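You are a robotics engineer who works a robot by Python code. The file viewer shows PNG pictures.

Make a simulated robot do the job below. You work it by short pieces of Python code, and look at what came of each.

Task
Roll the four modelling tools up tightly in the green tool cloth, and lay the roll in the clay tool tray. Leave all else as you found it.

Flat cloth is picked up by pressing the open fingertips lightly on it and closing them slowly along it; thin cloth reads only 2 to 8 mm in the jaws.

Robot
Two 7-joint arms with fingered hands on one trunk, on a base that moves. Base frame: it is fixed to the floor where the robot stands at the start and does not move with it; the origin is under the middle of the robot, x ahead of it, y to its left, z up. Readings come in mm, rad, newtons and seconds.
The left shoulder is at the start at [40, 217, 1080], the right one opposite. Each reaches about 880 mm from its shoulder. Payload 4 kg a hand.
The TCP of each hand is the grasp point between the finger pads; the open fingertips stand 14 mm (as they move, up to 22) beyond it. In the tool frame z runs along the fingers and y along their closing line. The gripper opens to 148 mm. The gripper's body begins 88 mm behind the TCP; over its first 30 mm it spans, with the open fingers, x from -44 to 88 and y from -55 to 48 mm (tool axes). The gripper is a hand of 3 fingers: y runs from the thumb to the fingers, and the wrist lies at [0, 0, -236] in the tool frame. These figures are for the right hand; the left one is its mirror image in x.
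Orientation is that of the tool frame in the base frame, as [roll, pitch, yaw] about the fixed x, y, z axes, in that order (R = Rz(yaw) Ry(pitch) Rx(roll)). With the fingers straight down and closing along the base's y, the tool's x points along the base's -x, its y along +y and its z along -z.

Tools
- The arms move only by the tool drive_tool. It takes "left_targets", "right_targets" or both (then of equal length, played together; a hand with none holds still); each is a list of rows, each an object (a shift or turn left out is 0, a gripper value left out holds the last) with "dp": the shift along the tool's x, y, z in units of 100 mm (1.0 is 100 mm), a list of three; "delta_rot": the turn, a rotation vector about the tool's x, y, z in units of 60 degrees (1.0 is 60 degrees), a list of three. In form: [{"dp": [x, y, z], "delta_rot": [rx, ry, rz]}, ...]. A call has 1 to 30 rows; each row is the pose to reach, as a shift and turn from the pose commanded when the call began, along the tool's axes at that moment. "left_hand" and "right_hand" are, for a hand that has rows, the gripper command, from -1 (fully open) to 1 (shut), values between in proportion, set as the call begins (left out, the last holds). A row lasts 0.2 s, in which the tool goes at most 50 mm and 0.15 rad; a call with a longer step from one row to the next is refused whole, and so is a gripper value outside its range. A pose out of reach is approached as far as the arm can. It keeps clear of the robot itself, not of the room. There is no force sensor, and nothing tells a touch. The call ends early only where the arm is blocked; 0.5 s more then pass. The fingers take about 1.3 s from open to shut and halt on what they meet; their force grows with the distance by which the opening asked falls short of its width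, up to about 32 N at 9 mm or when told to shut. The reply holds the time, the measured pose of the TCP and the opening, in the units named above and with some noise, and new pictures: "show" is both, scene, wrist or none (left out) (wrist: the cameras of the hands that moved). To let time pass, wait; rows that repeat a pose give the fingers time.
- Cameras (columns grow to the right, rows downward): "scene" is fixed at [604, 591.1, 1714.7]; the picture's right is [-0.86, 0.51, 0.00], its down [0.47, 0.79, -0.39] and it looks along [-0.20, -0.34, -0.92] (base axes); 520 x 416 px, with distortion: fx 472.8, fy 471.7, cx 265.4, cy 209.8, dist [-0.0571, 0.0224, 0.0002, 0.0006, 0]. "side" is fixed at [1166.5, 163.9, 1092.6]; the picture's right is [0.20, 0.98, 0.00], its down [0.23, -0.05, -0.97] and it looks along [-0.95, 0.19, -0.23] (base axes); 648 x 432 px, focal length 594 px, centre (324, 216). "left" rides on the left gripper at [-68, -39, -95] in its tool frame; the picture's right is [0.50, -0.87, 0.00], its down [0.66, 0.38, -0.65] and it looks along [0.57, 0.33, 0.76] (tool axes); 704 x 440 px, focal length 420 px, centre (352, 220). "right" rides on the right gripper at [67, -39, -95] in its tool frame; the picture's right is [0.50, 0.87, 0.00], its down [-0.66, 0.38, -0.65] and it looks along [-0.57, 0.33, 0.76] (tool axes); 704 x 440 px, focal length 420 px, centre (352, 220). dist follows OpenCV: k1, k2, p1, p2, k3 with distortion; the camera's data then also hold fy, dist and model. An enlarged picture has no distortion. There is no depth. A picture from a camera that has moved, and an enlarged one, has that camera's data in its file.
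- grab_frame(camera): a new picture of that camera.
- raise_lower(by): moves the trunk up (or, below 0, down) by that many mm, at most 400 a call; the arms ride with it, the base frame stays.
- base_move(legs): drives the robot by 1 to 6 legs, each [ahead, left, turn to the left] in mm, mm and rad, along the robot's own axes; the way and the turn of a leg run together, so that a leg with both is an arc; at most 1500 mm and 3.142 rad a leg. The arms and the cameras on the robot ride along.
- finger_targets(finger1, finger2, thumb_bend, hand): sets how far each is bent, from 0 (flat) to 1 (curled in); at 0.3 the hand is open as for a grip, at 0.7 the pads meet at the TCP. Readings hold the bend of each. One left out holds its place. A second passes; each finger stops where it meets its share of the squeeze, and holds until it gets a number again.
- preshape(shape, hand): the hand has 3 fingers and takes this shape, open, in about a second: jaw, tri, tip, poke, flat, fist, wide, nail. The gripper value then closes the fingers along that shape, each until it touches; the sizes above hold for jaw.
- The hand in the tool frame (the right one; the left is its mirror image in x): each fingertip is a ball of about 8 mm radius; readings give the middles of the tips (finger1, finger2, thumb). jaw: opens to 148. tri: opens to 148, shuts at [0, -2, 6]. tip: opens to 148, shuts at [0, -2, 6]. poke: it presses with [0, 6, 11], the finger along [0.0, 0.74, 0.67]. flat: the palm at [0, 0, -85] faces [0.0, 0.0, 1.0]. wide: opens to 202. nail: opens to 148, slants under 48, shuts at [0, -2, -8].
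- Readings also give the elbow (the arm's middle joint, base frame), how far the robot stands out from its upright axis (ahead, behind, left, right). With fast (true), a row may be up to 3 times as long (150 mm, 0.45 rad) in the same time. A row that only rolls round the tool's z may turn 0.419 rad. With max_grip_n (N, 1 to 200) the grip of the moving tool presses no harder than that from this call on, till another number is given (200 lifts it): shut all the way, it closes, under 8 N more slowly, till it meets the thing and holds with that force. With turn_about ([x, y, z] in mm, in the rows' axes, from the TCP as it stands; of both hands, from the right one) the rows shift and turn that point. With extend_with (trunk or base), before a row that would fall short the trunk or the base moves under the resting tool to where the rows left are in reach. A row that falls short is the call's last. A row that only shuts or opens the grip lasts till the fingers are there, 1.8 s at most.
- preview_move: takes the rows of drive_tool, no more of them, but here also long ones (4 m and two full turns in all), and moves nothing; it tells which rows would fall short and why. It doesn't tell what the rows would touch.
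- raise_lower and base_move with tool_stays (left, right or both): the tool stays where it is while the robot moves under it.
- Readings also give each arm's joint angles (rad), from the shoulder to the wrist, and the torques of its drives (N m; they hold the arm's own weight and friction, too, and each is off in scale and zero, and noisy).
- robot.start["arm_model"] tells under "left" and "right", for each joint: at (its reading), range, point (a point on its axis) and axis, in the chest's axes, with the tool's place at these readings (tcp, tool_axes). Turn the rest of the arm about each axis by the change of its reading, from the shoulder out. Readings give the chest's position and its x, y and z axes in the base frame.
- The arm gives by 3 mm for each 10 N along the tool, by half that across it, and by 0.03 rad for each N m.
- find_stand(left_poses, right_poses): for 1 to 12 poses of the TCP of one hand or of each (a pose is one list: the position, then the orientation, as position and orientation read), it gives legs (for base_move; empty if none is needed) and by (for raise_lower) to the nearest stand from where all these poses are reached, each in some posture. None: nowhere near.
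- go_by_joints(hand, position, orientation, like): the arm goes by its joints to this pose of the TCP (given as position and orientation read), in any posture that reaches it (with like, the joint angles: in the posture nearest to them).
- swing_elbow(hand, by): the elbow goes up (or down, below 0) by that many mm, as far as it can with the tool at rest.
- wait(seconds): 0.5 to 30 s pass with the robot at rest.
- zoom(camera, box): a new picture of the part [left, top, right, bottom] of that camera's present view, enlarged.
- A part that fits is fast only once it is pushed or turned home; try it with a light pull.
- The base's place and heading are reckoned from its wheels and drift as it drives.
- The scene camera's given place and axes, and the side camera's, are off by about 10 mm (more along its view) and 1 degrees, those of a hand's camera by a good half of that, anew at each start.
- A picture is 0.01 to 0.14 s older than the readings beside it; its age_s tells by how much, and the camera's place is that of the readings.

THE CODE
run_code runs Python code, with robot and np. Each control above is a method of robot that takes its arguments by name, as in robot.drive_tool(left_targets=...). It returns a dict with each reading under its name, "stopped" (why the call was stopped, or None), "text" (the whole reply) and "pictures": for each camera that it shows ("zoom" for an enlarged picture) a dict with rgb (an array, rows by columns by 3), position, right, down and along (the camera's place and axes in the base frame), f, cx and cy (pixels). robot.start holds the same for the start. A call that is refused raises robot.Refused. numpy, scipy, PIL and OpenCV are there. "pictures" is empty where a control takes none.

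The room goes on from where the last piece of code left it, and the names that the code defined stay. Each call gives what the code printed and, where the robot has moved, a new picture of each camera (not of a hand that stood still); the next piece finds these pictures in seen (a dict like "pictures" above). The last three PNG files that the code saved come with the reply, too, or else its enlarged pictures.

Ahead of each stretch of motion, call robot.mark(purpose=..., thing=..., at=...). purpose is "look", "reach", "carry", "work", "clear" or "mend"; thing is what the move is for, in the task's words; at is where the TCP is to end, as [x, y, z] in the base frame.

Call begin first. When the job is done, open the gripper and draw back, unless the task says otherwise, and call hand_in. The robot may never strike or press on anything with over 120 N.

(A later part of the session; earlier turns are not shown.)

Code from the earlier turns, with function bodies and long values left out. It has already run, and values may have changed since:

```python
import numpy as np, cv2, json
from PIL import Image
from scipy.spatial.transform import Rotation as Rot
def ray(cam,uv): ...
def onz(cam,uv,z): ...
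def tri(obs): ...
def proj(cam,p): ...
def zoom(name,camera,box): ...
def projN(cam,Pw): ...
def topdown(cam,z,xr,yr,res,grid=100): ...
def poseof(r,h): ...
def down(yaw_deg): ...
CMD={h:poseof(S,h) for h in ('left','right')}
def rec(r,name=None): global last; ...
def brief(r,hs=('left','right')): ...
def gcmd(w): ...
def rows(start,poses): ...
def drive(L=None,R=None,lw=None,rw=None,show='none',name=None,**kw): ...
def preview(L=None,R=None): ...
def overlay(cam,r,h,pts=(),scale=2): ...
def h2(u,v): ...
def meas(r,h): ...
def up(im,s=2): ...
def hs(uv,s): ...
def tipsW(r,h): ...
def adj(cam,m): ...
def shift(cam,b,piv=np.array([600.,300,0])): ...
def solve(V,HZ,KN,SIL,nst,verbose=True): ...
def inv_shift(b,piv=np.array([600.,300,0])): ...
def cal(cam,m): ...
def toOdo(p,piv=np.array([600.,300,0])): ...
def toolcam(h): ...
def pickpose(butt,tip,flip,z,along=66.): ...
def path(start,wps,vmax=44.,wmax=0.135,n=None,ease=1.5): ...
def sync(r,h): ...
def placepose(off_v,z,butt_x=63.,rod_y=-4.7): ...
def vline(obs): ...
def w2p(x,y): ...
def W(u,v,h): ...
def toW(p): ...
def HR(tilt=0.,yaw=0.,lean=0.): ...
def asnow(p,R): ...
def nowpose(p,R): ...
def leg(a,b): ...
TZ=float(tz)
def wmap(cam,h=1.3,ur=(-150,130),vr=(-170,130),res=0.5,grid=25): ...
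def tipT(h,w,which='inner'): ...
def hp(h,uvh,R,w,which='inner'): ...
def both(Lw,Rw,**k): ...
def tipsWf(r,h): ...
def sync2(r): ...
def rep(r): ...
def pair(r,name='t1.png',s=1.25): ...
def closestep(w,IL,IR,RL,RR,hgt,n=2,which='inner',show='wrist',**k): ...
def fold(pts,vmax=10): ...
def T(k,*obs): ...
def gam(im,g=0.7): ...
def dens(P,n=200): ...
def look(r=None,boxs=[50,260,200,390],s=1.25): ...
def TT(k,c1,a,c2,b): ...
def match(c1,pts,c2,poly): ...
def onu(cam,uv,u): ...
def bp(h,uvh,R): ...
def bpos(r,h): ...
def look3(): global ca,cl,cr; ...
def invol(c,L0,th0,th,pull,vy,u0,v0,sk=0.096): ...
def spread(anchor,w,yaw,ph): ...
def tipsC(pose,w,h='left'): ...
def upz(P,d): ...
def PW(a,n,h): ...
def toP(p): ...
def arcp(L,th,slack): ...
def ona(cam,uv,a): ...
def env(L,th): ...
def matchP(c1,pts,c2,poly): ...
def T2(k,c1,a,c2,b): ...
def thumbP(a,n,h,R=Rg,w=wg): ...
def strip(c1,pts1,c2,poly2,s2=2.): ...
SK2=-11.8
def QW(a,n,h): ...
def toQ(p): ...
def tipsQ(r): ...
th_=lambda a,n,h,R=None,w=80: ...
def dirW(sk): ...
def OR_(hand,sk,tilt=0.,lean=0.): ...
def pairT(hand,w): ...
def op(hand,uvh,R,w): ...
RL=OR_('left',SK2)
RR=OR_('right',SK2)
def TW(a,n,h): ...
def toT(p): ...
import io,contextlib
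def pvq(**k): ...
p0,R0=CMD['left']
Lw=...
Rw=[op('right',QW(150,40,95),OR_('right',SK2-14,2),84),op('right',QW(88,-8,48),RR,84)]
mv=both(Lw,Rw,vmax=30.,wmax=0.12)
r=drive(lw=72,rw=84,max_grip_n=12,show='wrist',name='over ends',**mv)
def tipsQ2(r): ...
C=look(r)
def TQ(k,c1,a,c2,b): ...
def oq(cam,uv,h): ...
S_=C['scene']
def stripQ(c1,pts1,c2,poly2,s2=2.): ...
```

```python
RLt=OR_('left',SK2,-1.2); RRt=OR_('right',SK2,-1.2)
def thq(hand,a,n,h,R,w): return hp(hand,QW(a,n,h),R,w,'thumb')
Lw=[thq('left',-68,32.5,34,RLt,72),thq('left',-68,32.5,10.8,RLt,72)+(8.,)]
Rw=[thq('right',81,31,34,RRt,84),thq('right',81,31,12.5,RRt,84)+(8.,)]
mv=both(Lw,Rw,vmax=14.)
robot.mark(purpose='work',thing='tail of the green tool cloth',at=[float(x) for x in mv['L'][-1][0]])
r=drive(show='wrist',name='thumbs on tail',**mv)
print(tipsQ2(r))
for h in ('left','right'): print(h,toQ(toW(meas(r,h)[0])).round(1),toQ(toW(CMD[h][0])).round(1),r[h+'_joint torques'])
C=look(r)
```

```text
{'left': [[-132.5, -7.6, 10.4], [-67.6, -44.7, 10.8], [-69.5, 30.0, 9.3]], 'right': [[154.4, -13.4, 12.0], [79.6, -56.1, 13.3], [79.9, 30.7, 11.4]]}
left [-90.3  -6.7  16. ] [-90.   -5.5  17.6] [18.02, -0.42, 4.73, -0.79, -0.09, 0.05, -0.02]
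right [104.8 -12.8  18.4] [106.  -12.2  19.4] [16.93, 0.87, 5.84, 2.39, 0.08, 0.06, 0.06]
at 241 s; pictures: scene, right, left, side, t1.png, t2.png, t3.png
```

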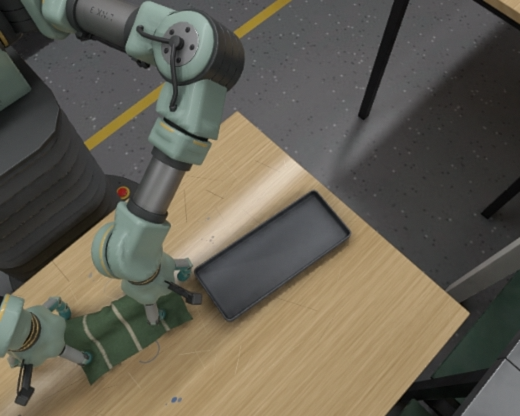

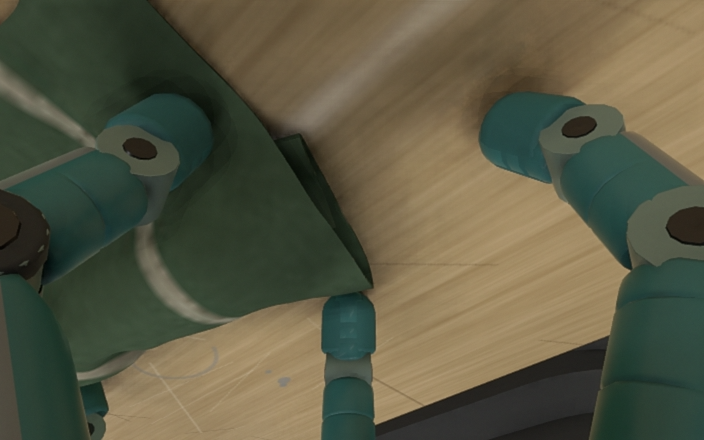

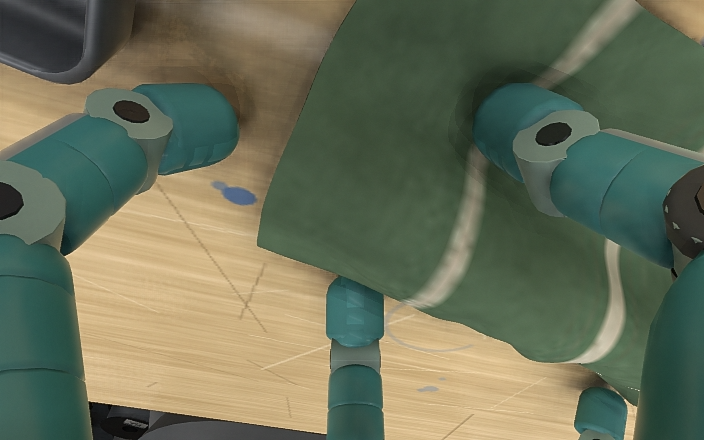

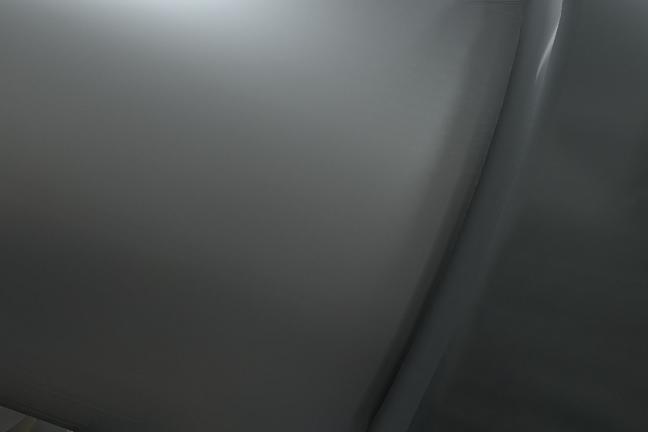

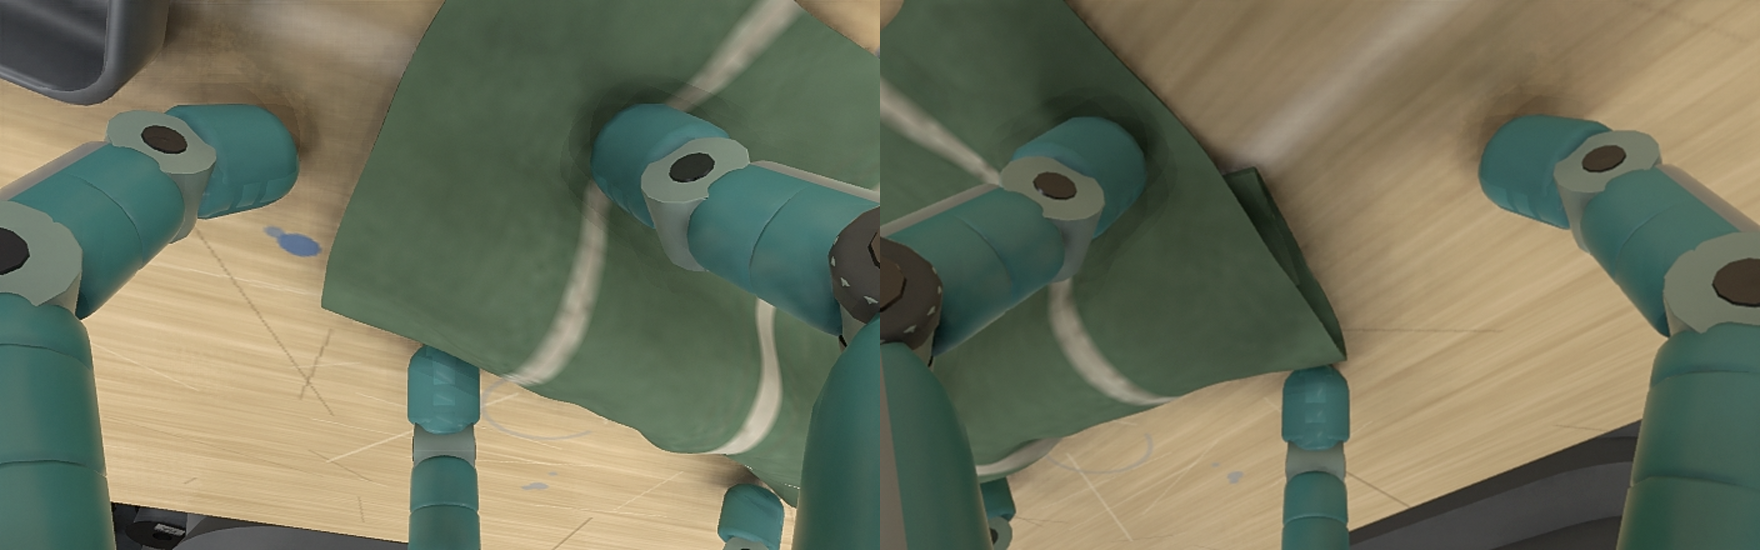

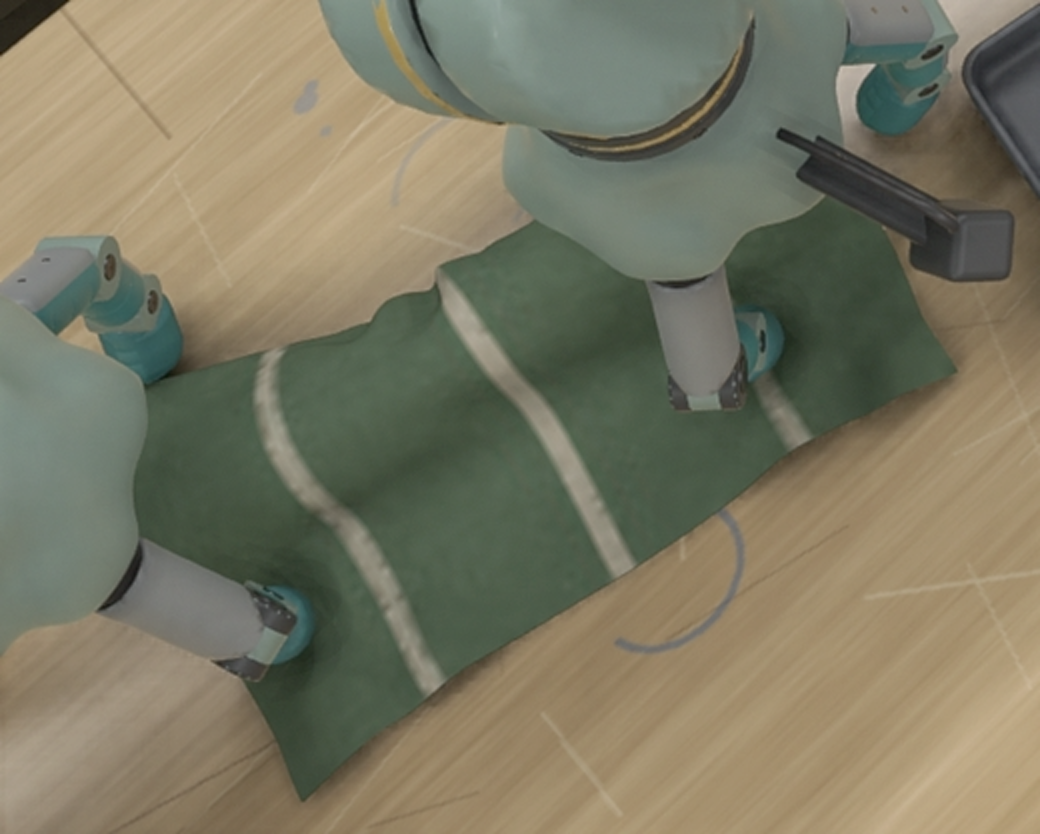

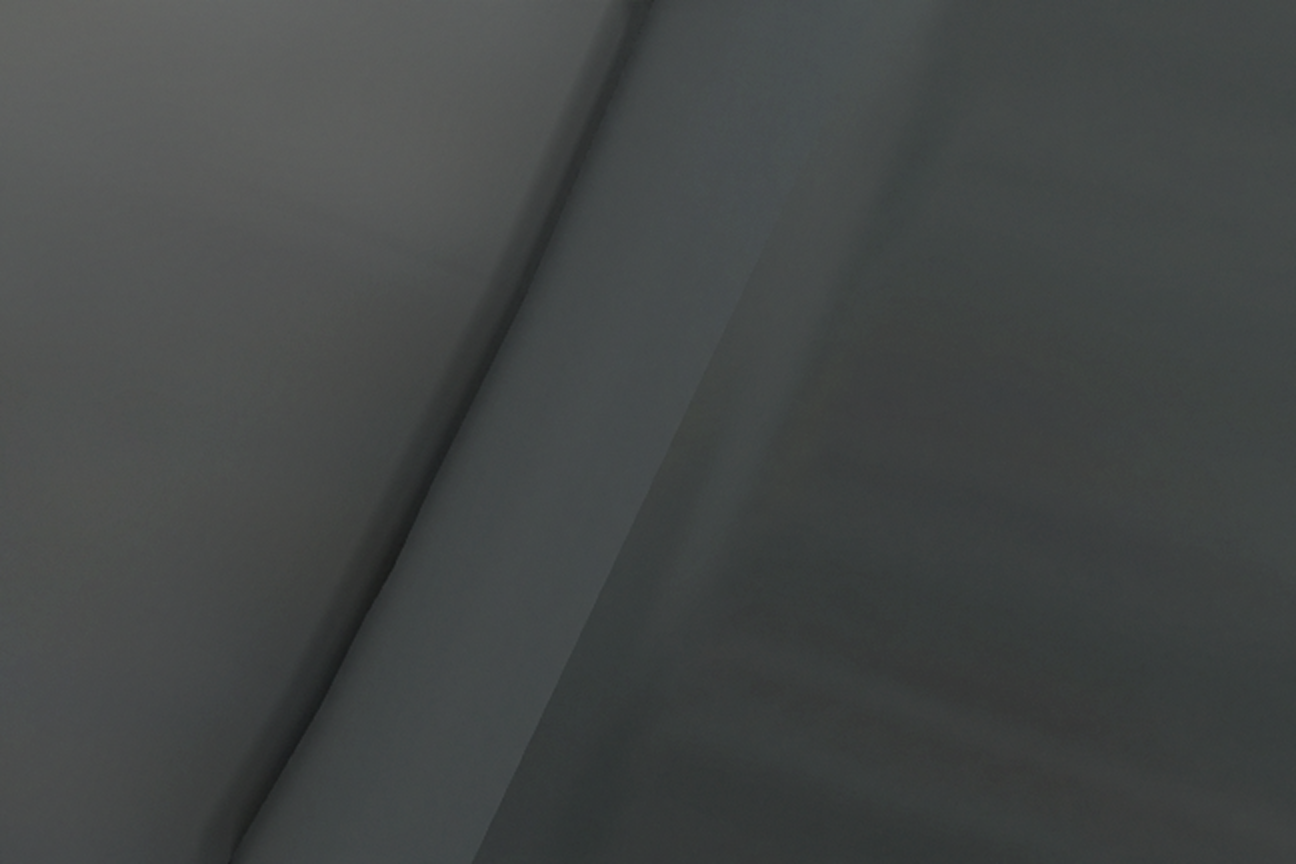

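```python
nv=dirW(SK2+90); av=dirW(SK2)
mv={}
for k,h,dz in (('L','left',-3.0),('R','right',-3.8)):
    p0,R0=CMD[h]; mv[k]=[(p0+np.array([0,0,dz*f])+nv*d,R0) for f,d in ((.8,0),(1,0),(1,3),(1,8),(1,13),(1,15))]
r=drive(show='wrist',name='snug tail',**mv)
print(tipsQ2(r))
for h in ('left','right'): print(h,toQ(toW(meas(r,h)[0])).round(1),toQ(toW(CMD[h][0])).round(1),r[h+'_joint torques'])
def look2(r=None,box=[50,260,200,390],s=1.25):
    ims={}
    for h in ('left','right'):
        ims[h]=r['pictures'][h] if (r is not None and h in r['pictures']) else robot.grab_frame(camera=h)['pictures'][h]
    Image.fromarray(np.hstack([up(gam(ims[h]['rgb'],.8),s) for h in ('left','right')])).save('t1.png')
    a=robot.zoom(camera='scene',box=box)['pictures']['zoom']
    Image.fromarray(up(gam(a['rgb'],.8),2)).save('t2.png'); ims['scene']=a
    return {k:cal(v,k) for k,v in ims.items()}
C=look2(r)
```

```text
{'left': [[-134.0, 7.7, 9.4], [-67.2, -30.2, 10.3], [-69.0, 44.5, 9.2]], 'right': [[154.5, 2.5, 9.7], [79.6, -40.1, 10.8], [80.0, 46.8, 9.3]]}
left [-89.8   7.7  15.7] [-90.    9.5  14.6] [15.8, -1.23, 3.82, -1.33, -0.2, -0.06, 0.0]
right [104.9   3.2  16. ] [106.    2.8  15.6] [16.59, 0.49, 5.43, 1.72, -0.07, -0.03, -0.01]
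at 243 s; pictures: scene, right, left, side, t1.png, t2.png
```

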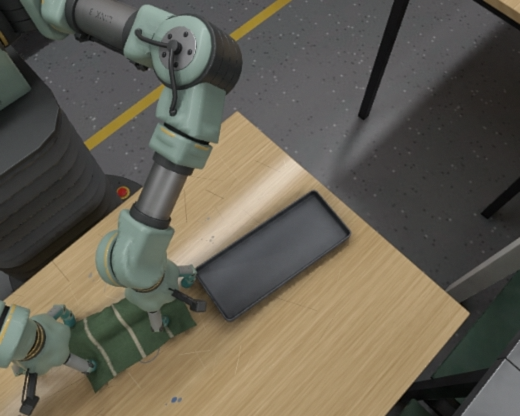

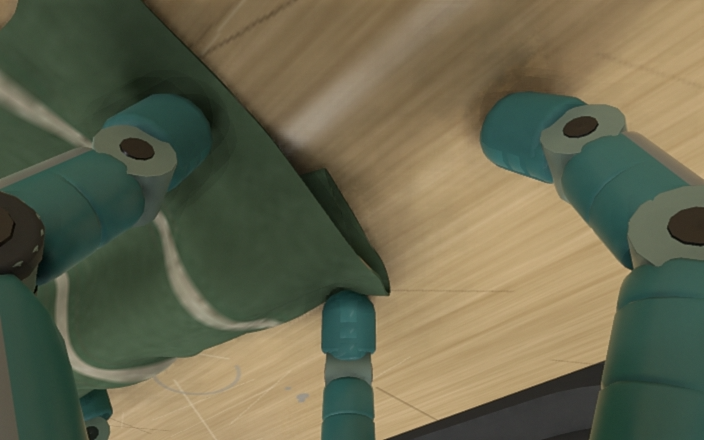

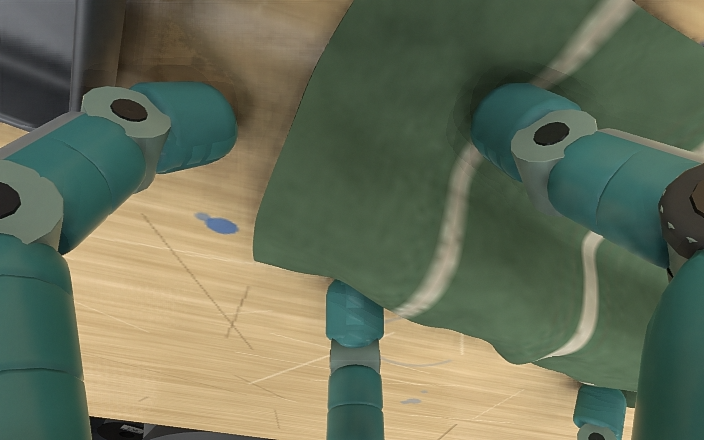

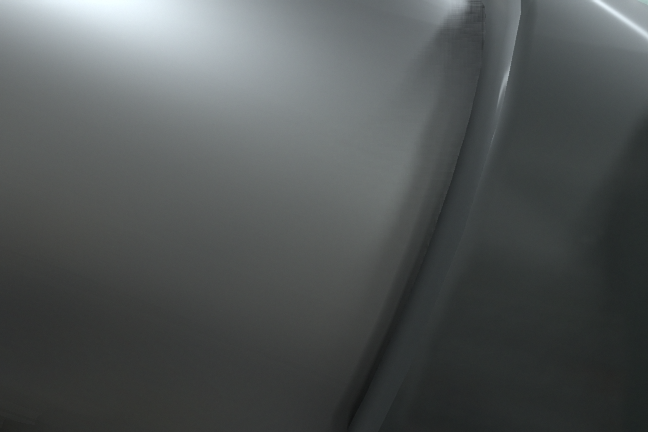

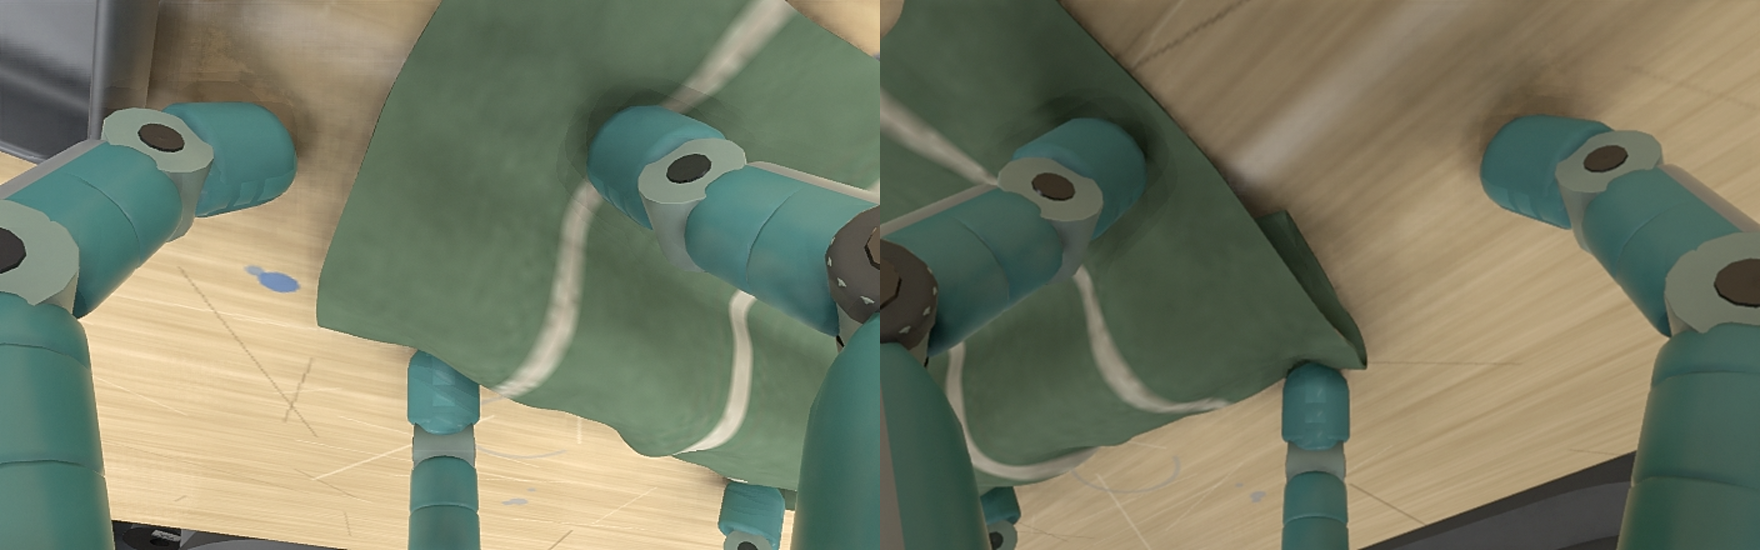

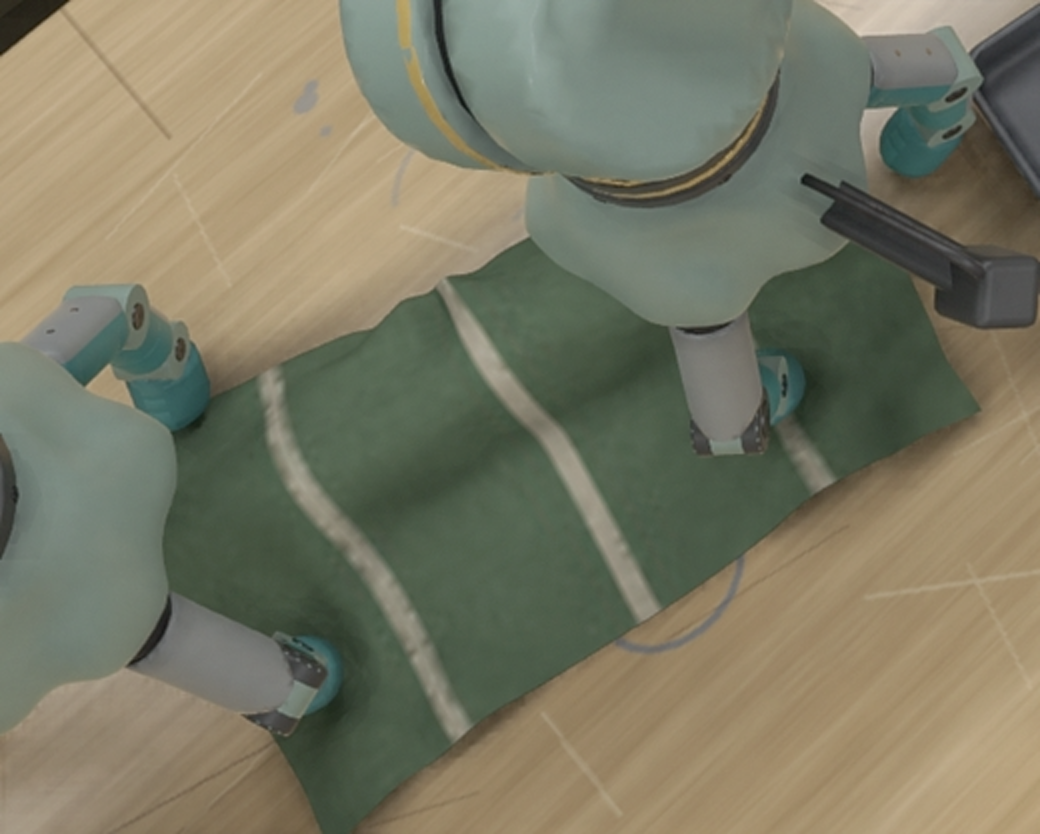

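```python
S_=C['scene']
print('mid stripe: left cam + right cam')
stripQ(C['left'],[(548,357),(570,348),(585,325),(590,290),(592,250),(597,235)],C['right'],[(172,360),(150,373),(120,376),(90,370),(68,350),(62,315),(62,280)],1.)
print('right stripe: right cam + scene')
stripQ(C['right'],[(275,323),(245,326),(215,320),(190,300),(172,265),(162,220)],S_,[(272,368),(274,405),(285,450),(310,495),(345,535),(385,585),(420,650),(460,735)])
print('left stripe (h=?)',[[oq(C['left'],q,h) for h in (12,20,28)] for q in ((400,313),(430,290),(450,250),(455,200),(468,155))])
print('front left corner',oq(C['left'],(254,260),12),'front right corner',oq(C['right'],(389,294),13),'rear loop right',oq(C['right'],(326,168),8))
for k,q,hh in (('hem left',(980,408),3),('hem mid',(648,615),2),('hem Lstripe',(823,484),5),('hem Rstripe',(461,735),5)):
    print(k,oq(S_,h2(*q),hh))
Image.fromarray(np.hstack([up(gam(C[h]['rgb'],.7),1.5) for h in ('left',)])).save('t1.png')
Image.fromarray(np.hstack([up(gam(C[h]['rgb'],.6),1.5) for h in ('right',)])).save('t2.png')
```

```text
mid stripe: left cam + right cam
[[-6.0, -7.1, 27.5, 0.0], [-5.9, 1.6, 28.6, 0.0], [-6.8, 10.1, 25.0, 0.0], [-7.2, 17.1, 15.8, 0.0], [-7.5, 23.9, 3.8, 0.7], [-8.5, 25.9, 2.1, 5.9]]
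right stripe: right cam + scene
[[51.8, -30.5, 12.1, 0.0], [53.4, -14.1, 23.5, 0.0], [53.8, -0.8, 29.3, 0.1], [53.4, 10.0, 28.4, 0.1], [52.6, 19.4, 21.2, 0.1], [52.5, 28.3, 9.4, 0.1]]
left stripe (h=?) [[[-50.6, -29.0, 12.0], [-57.4, -20.1, 20.0], [-64.3, -11.2, 28.0]], [[-49.2, -12.9, 12.0], [-56.2, -5.4, 20.0], [-63.2, 2.1, 28.0]], [[-55.7, 6.1, 12.0], [-62.2, 11.9, 20.0], [-68.6, 17.8, 28.0]], [[-67.2, 22.6, 12.0], [-72.7, 27.0, 20.0], [-78.1, 31.4, 28.0]], [[-73.9, 35.9, 12.0], [-78.7, 39.2, 20.0], [-83.5, 42.4, 28.0]]]
front left corner [-106.9, -29.0, 12.0] front right corner [98.3, -36.3, 13.0] rear loop right [106.2, 18.0, 8.0]
hem left [-114.3, 85.5, 3.0]
hem mid [-7.4, 85.6, 2.0]
hem Lstripe [-66.1, 80.7, 5.0]
hem Rstripe [50.0, 87.2, 5.0]
at 243 s; pictures: t1.png, t2.png
```

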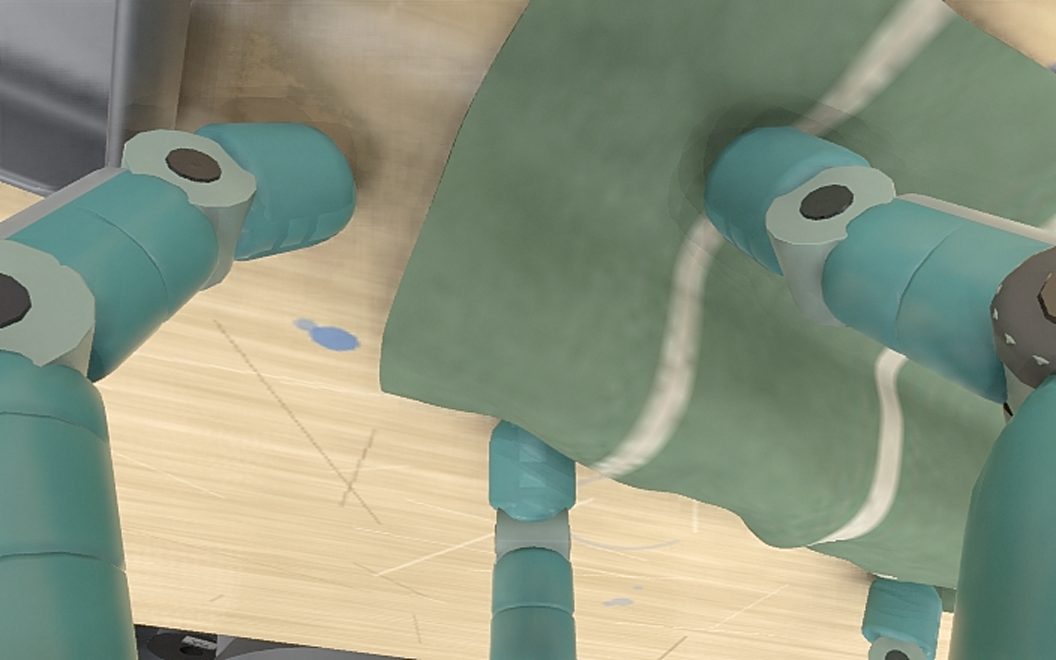

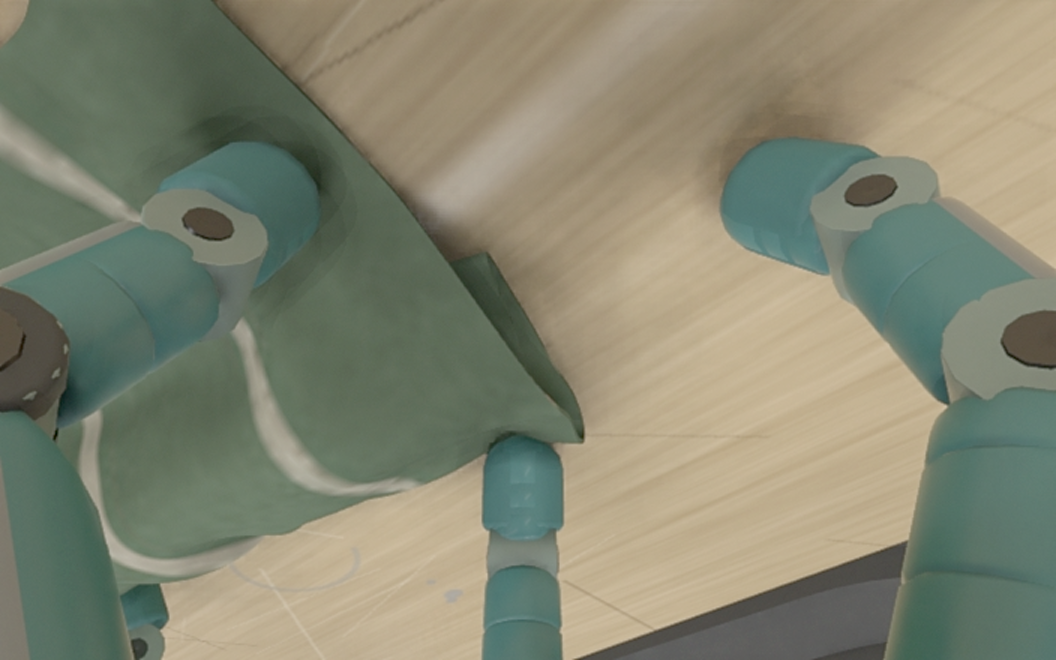

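```python
pl,Rl=CMD['left']; pr,Rr=CMD['right']
Lp=[(pl+np.array([0,0,5.]),Rl),(pl+np.array([0,0,11.])-nv*3.5,RL),(pl+np.array([0,0,13.])-nv*7,RL)]
Rp=[(pr+np.array([0,0,3.]),Rr),(pr+np.array([0,0,3.6])-nv*3.5,RR),(pr+np.array([0,0,3.6])-nv*7,RR)]
robot.mark(purpose='reach',thing='ends of the green tool cloth roll',at=[float(x) for x in Rp[-1][0]-av*19])
r=drive(L=Lp,R=Rp,name='centre on ends')
print(tipsQ2(r))
pr,Rr=CMD['right']
Rp=[(pr-av*d+np.array([0,0,dz]),Rr) for d,dz in ((8,0),(15,-.4),(18,-.8),(18,-1),(18,-1))]
r=drive(R=Rp,rw=0,max_grip_n=12,show='wrist',name='pinch right end')
print(tipsQ2(r),r['right_grip_width'],r['right_bend'])
C=look2(r)
```

```text
{'left': [[-132.4, 1.9, 19.6], [-65.6, -36.2, 19.7], [-66.9, 39.5, 19.4]], 'right': [[155.5, -2.5, 12.3], [80.6, -45.1, 12.7], [81.0, 41.7, 12.7]]}
{'left': [[-132.7, 1.9, 19.6], [-65.9, -36.2, 19.8], [-67.2, 39.5, 19.3]], 'right': [[117.6, -4.2, 12.5], [73.8, -29.1, 12.6], [73.9, 23.4, 13.0]]} 42.0 [0.58, 0.59, 0.59]
at 246 s; pictures: scene, right, left, side, t1.png, t2.png
```

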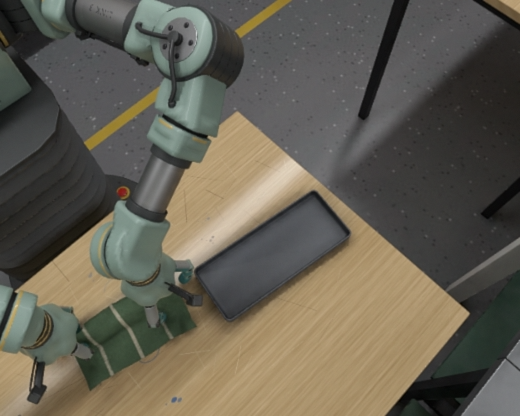

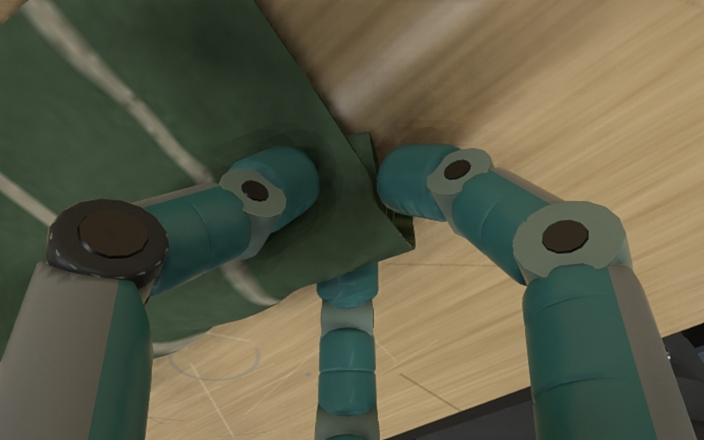

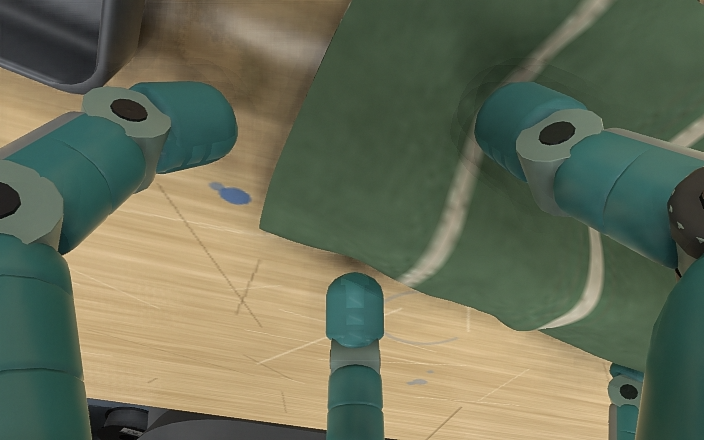

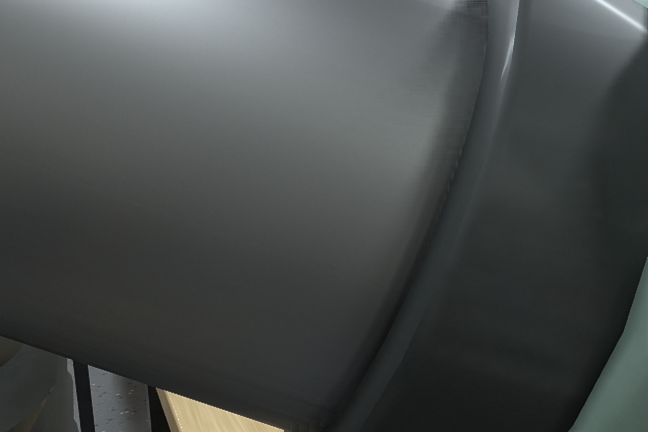

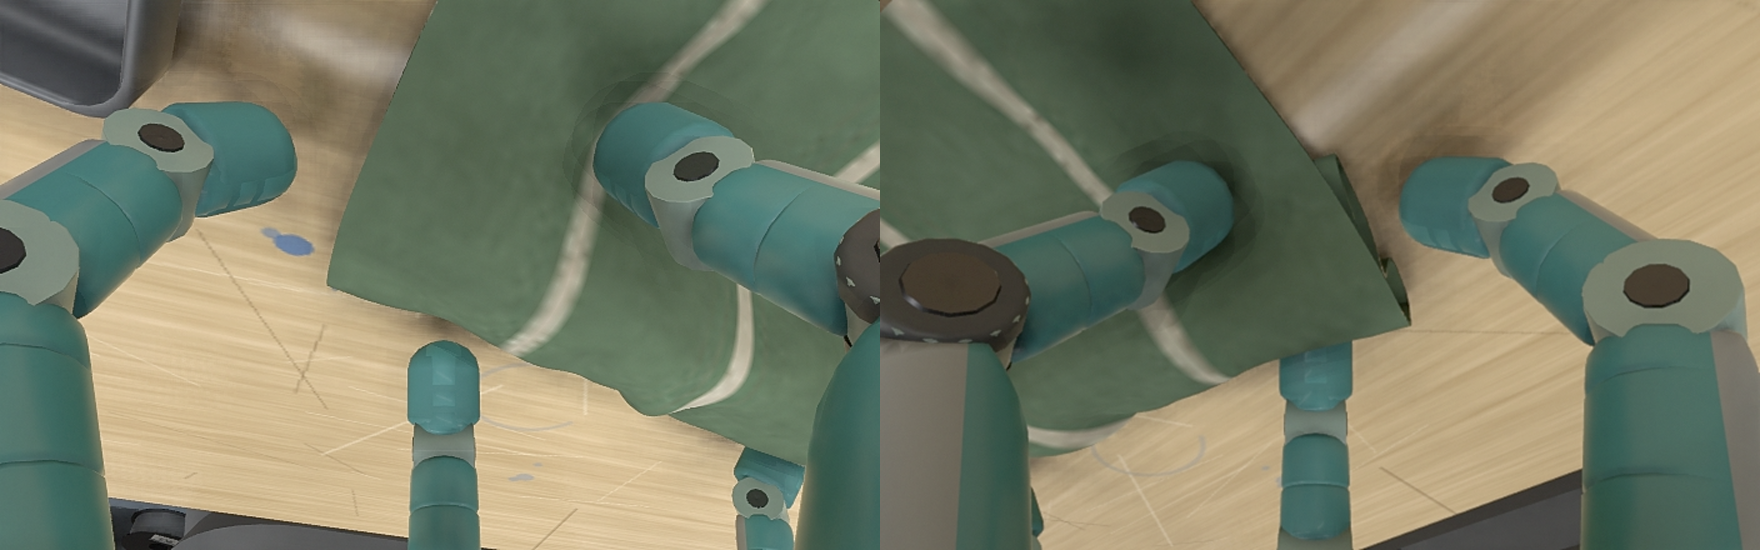

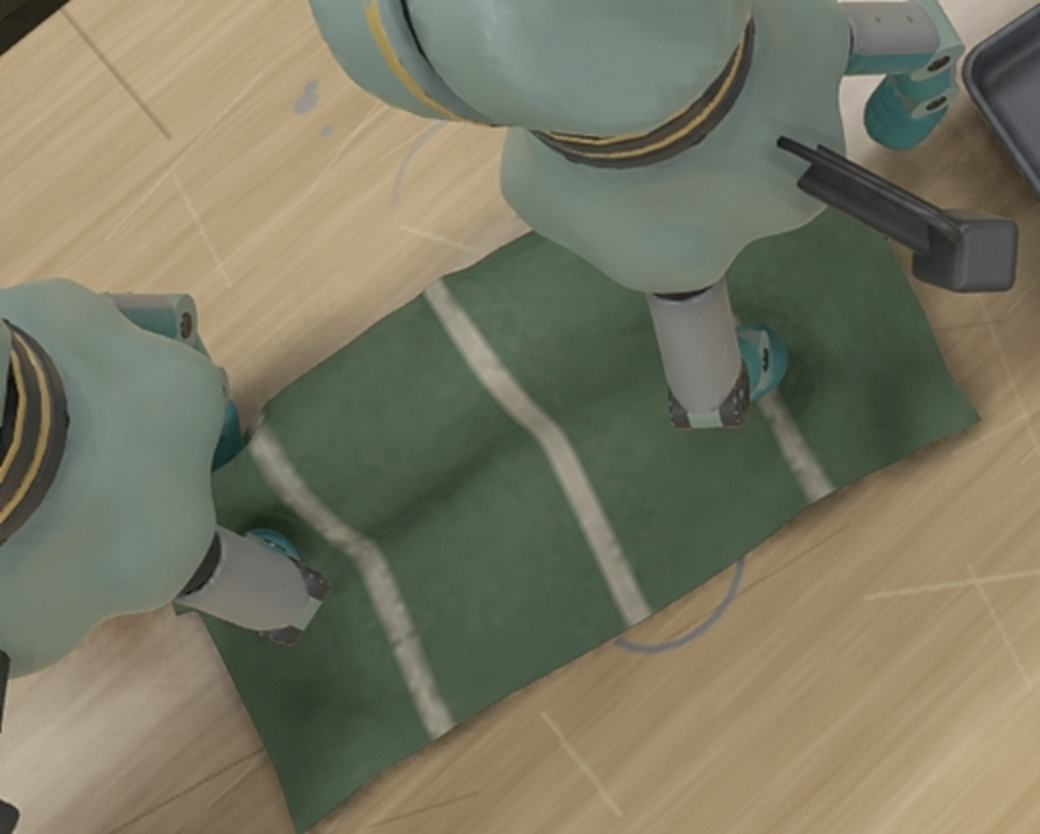

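```python
def tipsnow(h):
    with contextlib.redirect_stdout(io.StringIO()): pv=preview(**{h[0].upper():[CMD[h]]})
    tp=np.array(pv[[k for k in pv if 'fingertips' in k][0]]); return CMD[h][1].inv().apply(tp-CMD[h][0]).round(1).tolist(),[toQ(toW(t)).round(1).tolist() for t in tp]
print(tipsnow('right'))
C=look2()
Image.fromarray(up(gam(C['right']['rgb'],.6),2)).save('t3.png')
```

```text
([[7.8, 4.6, 8.4], [-8.3, 4.4, 8.4], [0.6, -8.9, 7.4]], [[97.0, -4.2, 9.8], [83.0, -12.1, 9.8], [84.1, 3.9, 10.8]])
at 247 s; pictures: scene, right, side, t1.png, t2.png, t3.png
```

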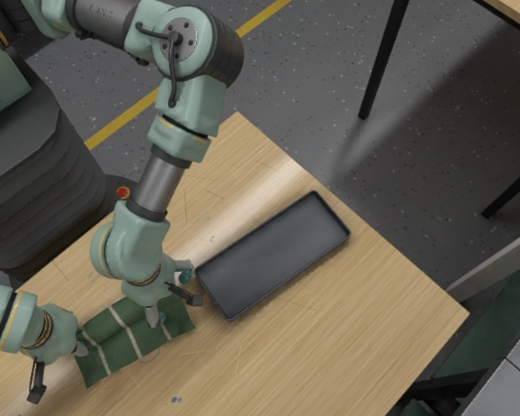

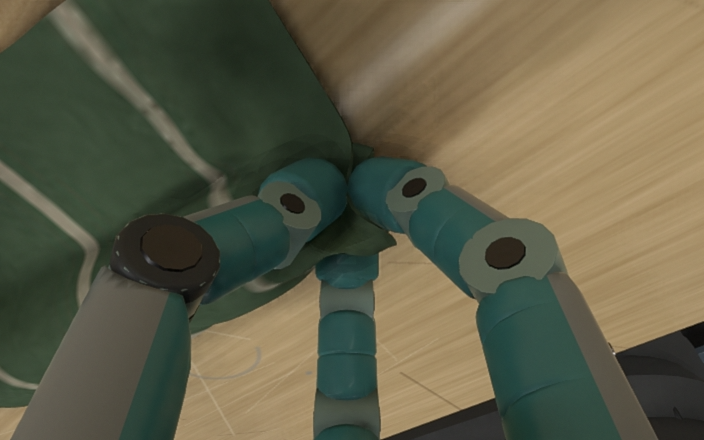

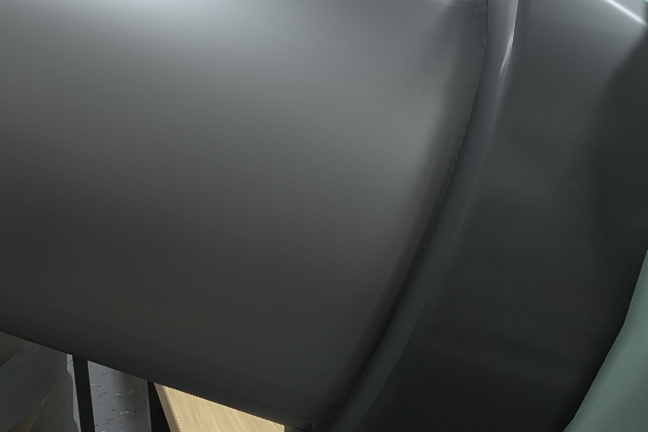

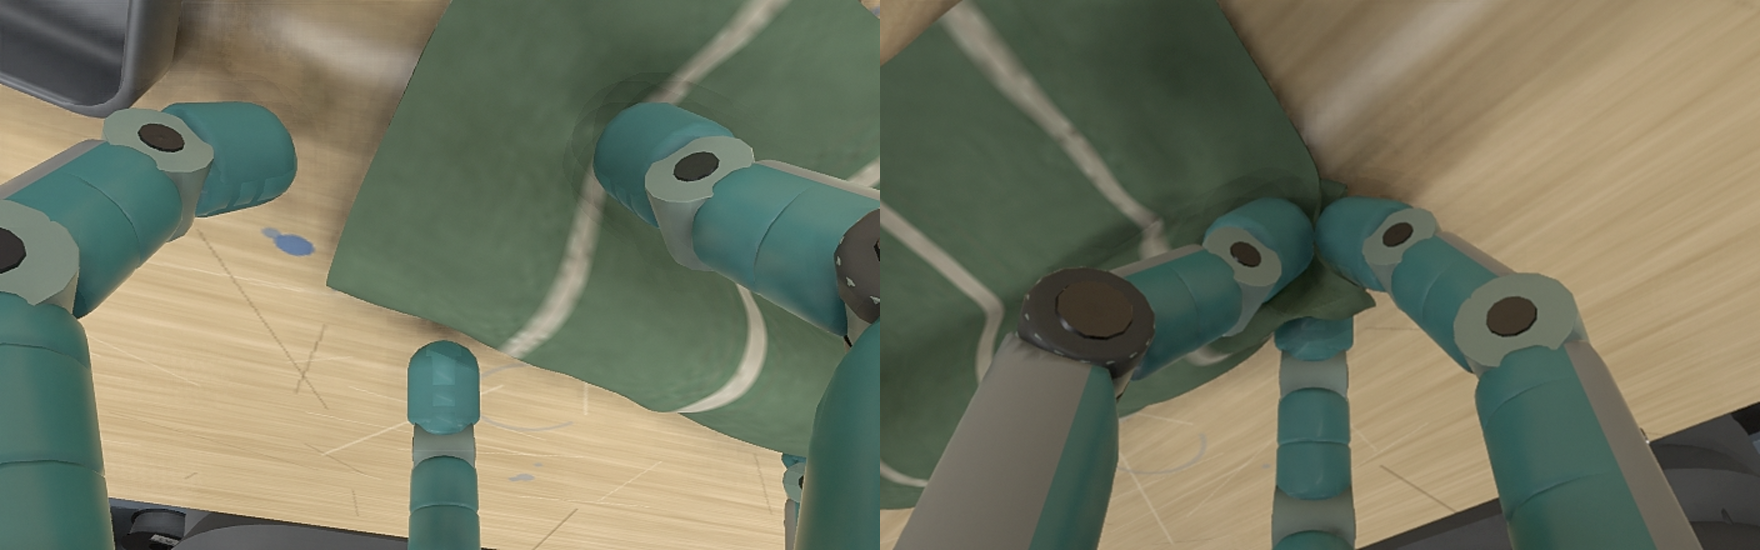

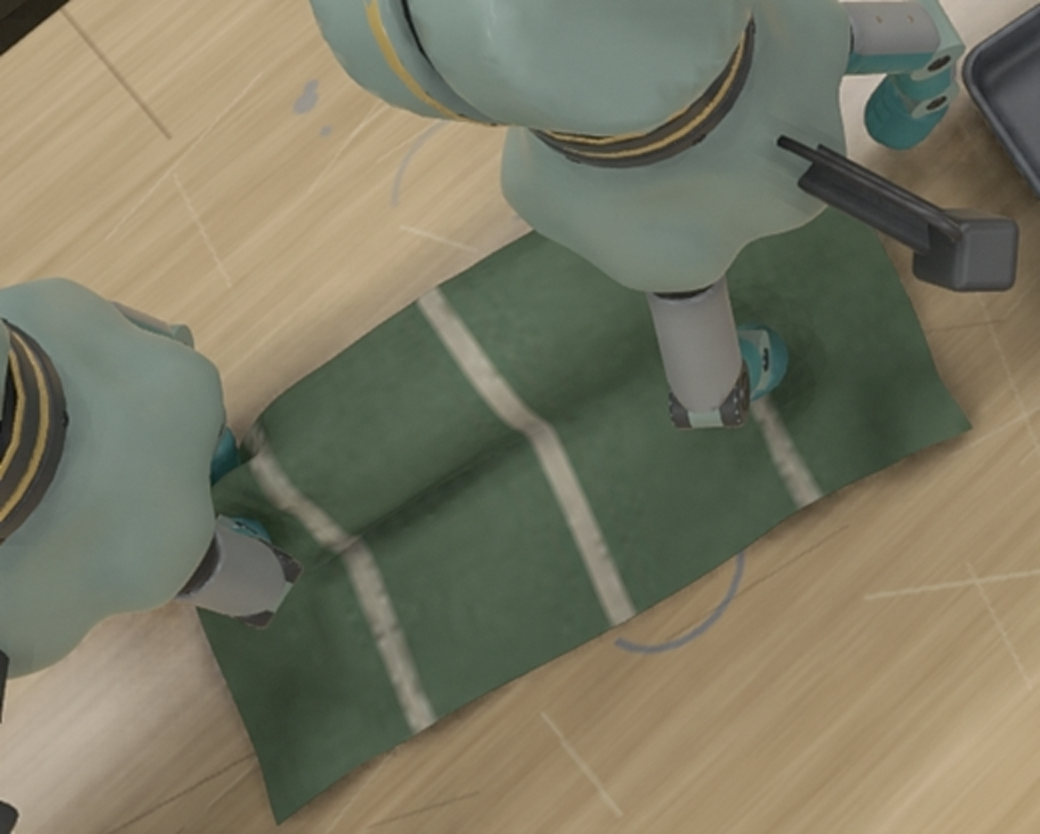

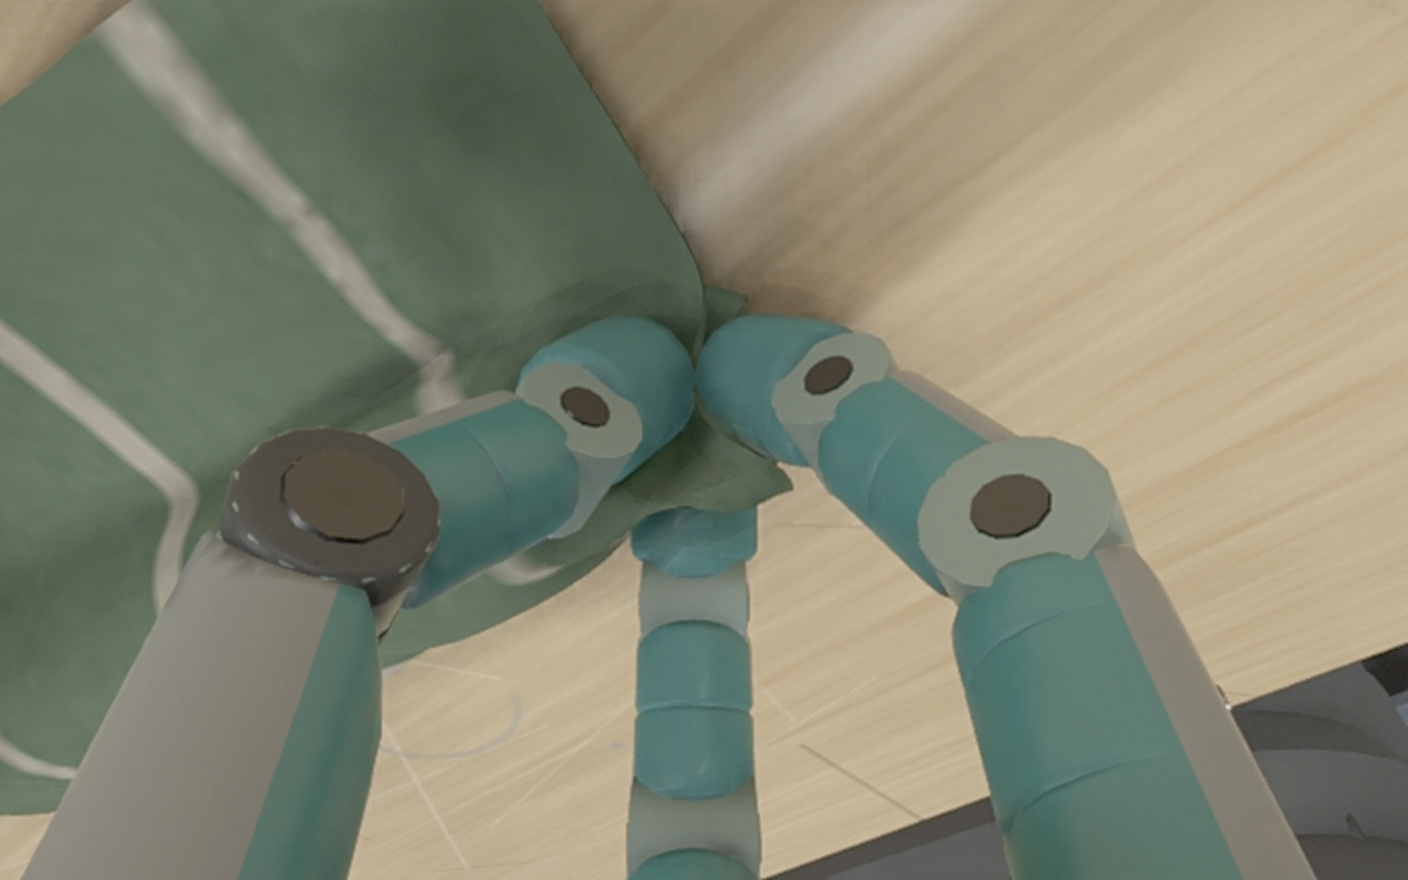

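```python
r=rec(robot.finger_targets(finger2=0.71,thumb_bend=0.71,hand='left'),'pinch left end')
print(tipsQ2(r),r['left_grip_width'],r['left_bend'],r['left_fingertips'],r['right_grip_width'])
C=look2()
print(tipsnow('left'))
Image.fromarray(up(gam(robot.grab_frame(camera='left')['pictures']['left']['rgb'],.75),2)).save('t3.png')
```

```text
{'left': [[-132.5, 1.7, 20.0], [-72.2, -26.0, 16.7], [-77.2, 21.3, 16.7]], 'right': [[96.7, -3.9, 11.6], [82.6, -10.9, 12.4], [84.3, 4.6, 12.5]]} 44.0 [0.51, 0.56, 0.65] [[-38.4, 22.0, 6.0], [27.6, 15.8, 9.5], [-0.4, -22.7, 9.3]] 0.3
([[-36.6, 22.5, 6.8], [24.3, 14.3, 9.8], [0.9, -4.6, 4.8]], [[-132.9, 1.3, 20.8], [-76.1, -22.1, 17.8], [-86.9, 6.0, 22.8]])
at 250 s; pictures: scene, left, side, t1.png, t2.png, t3.png
```

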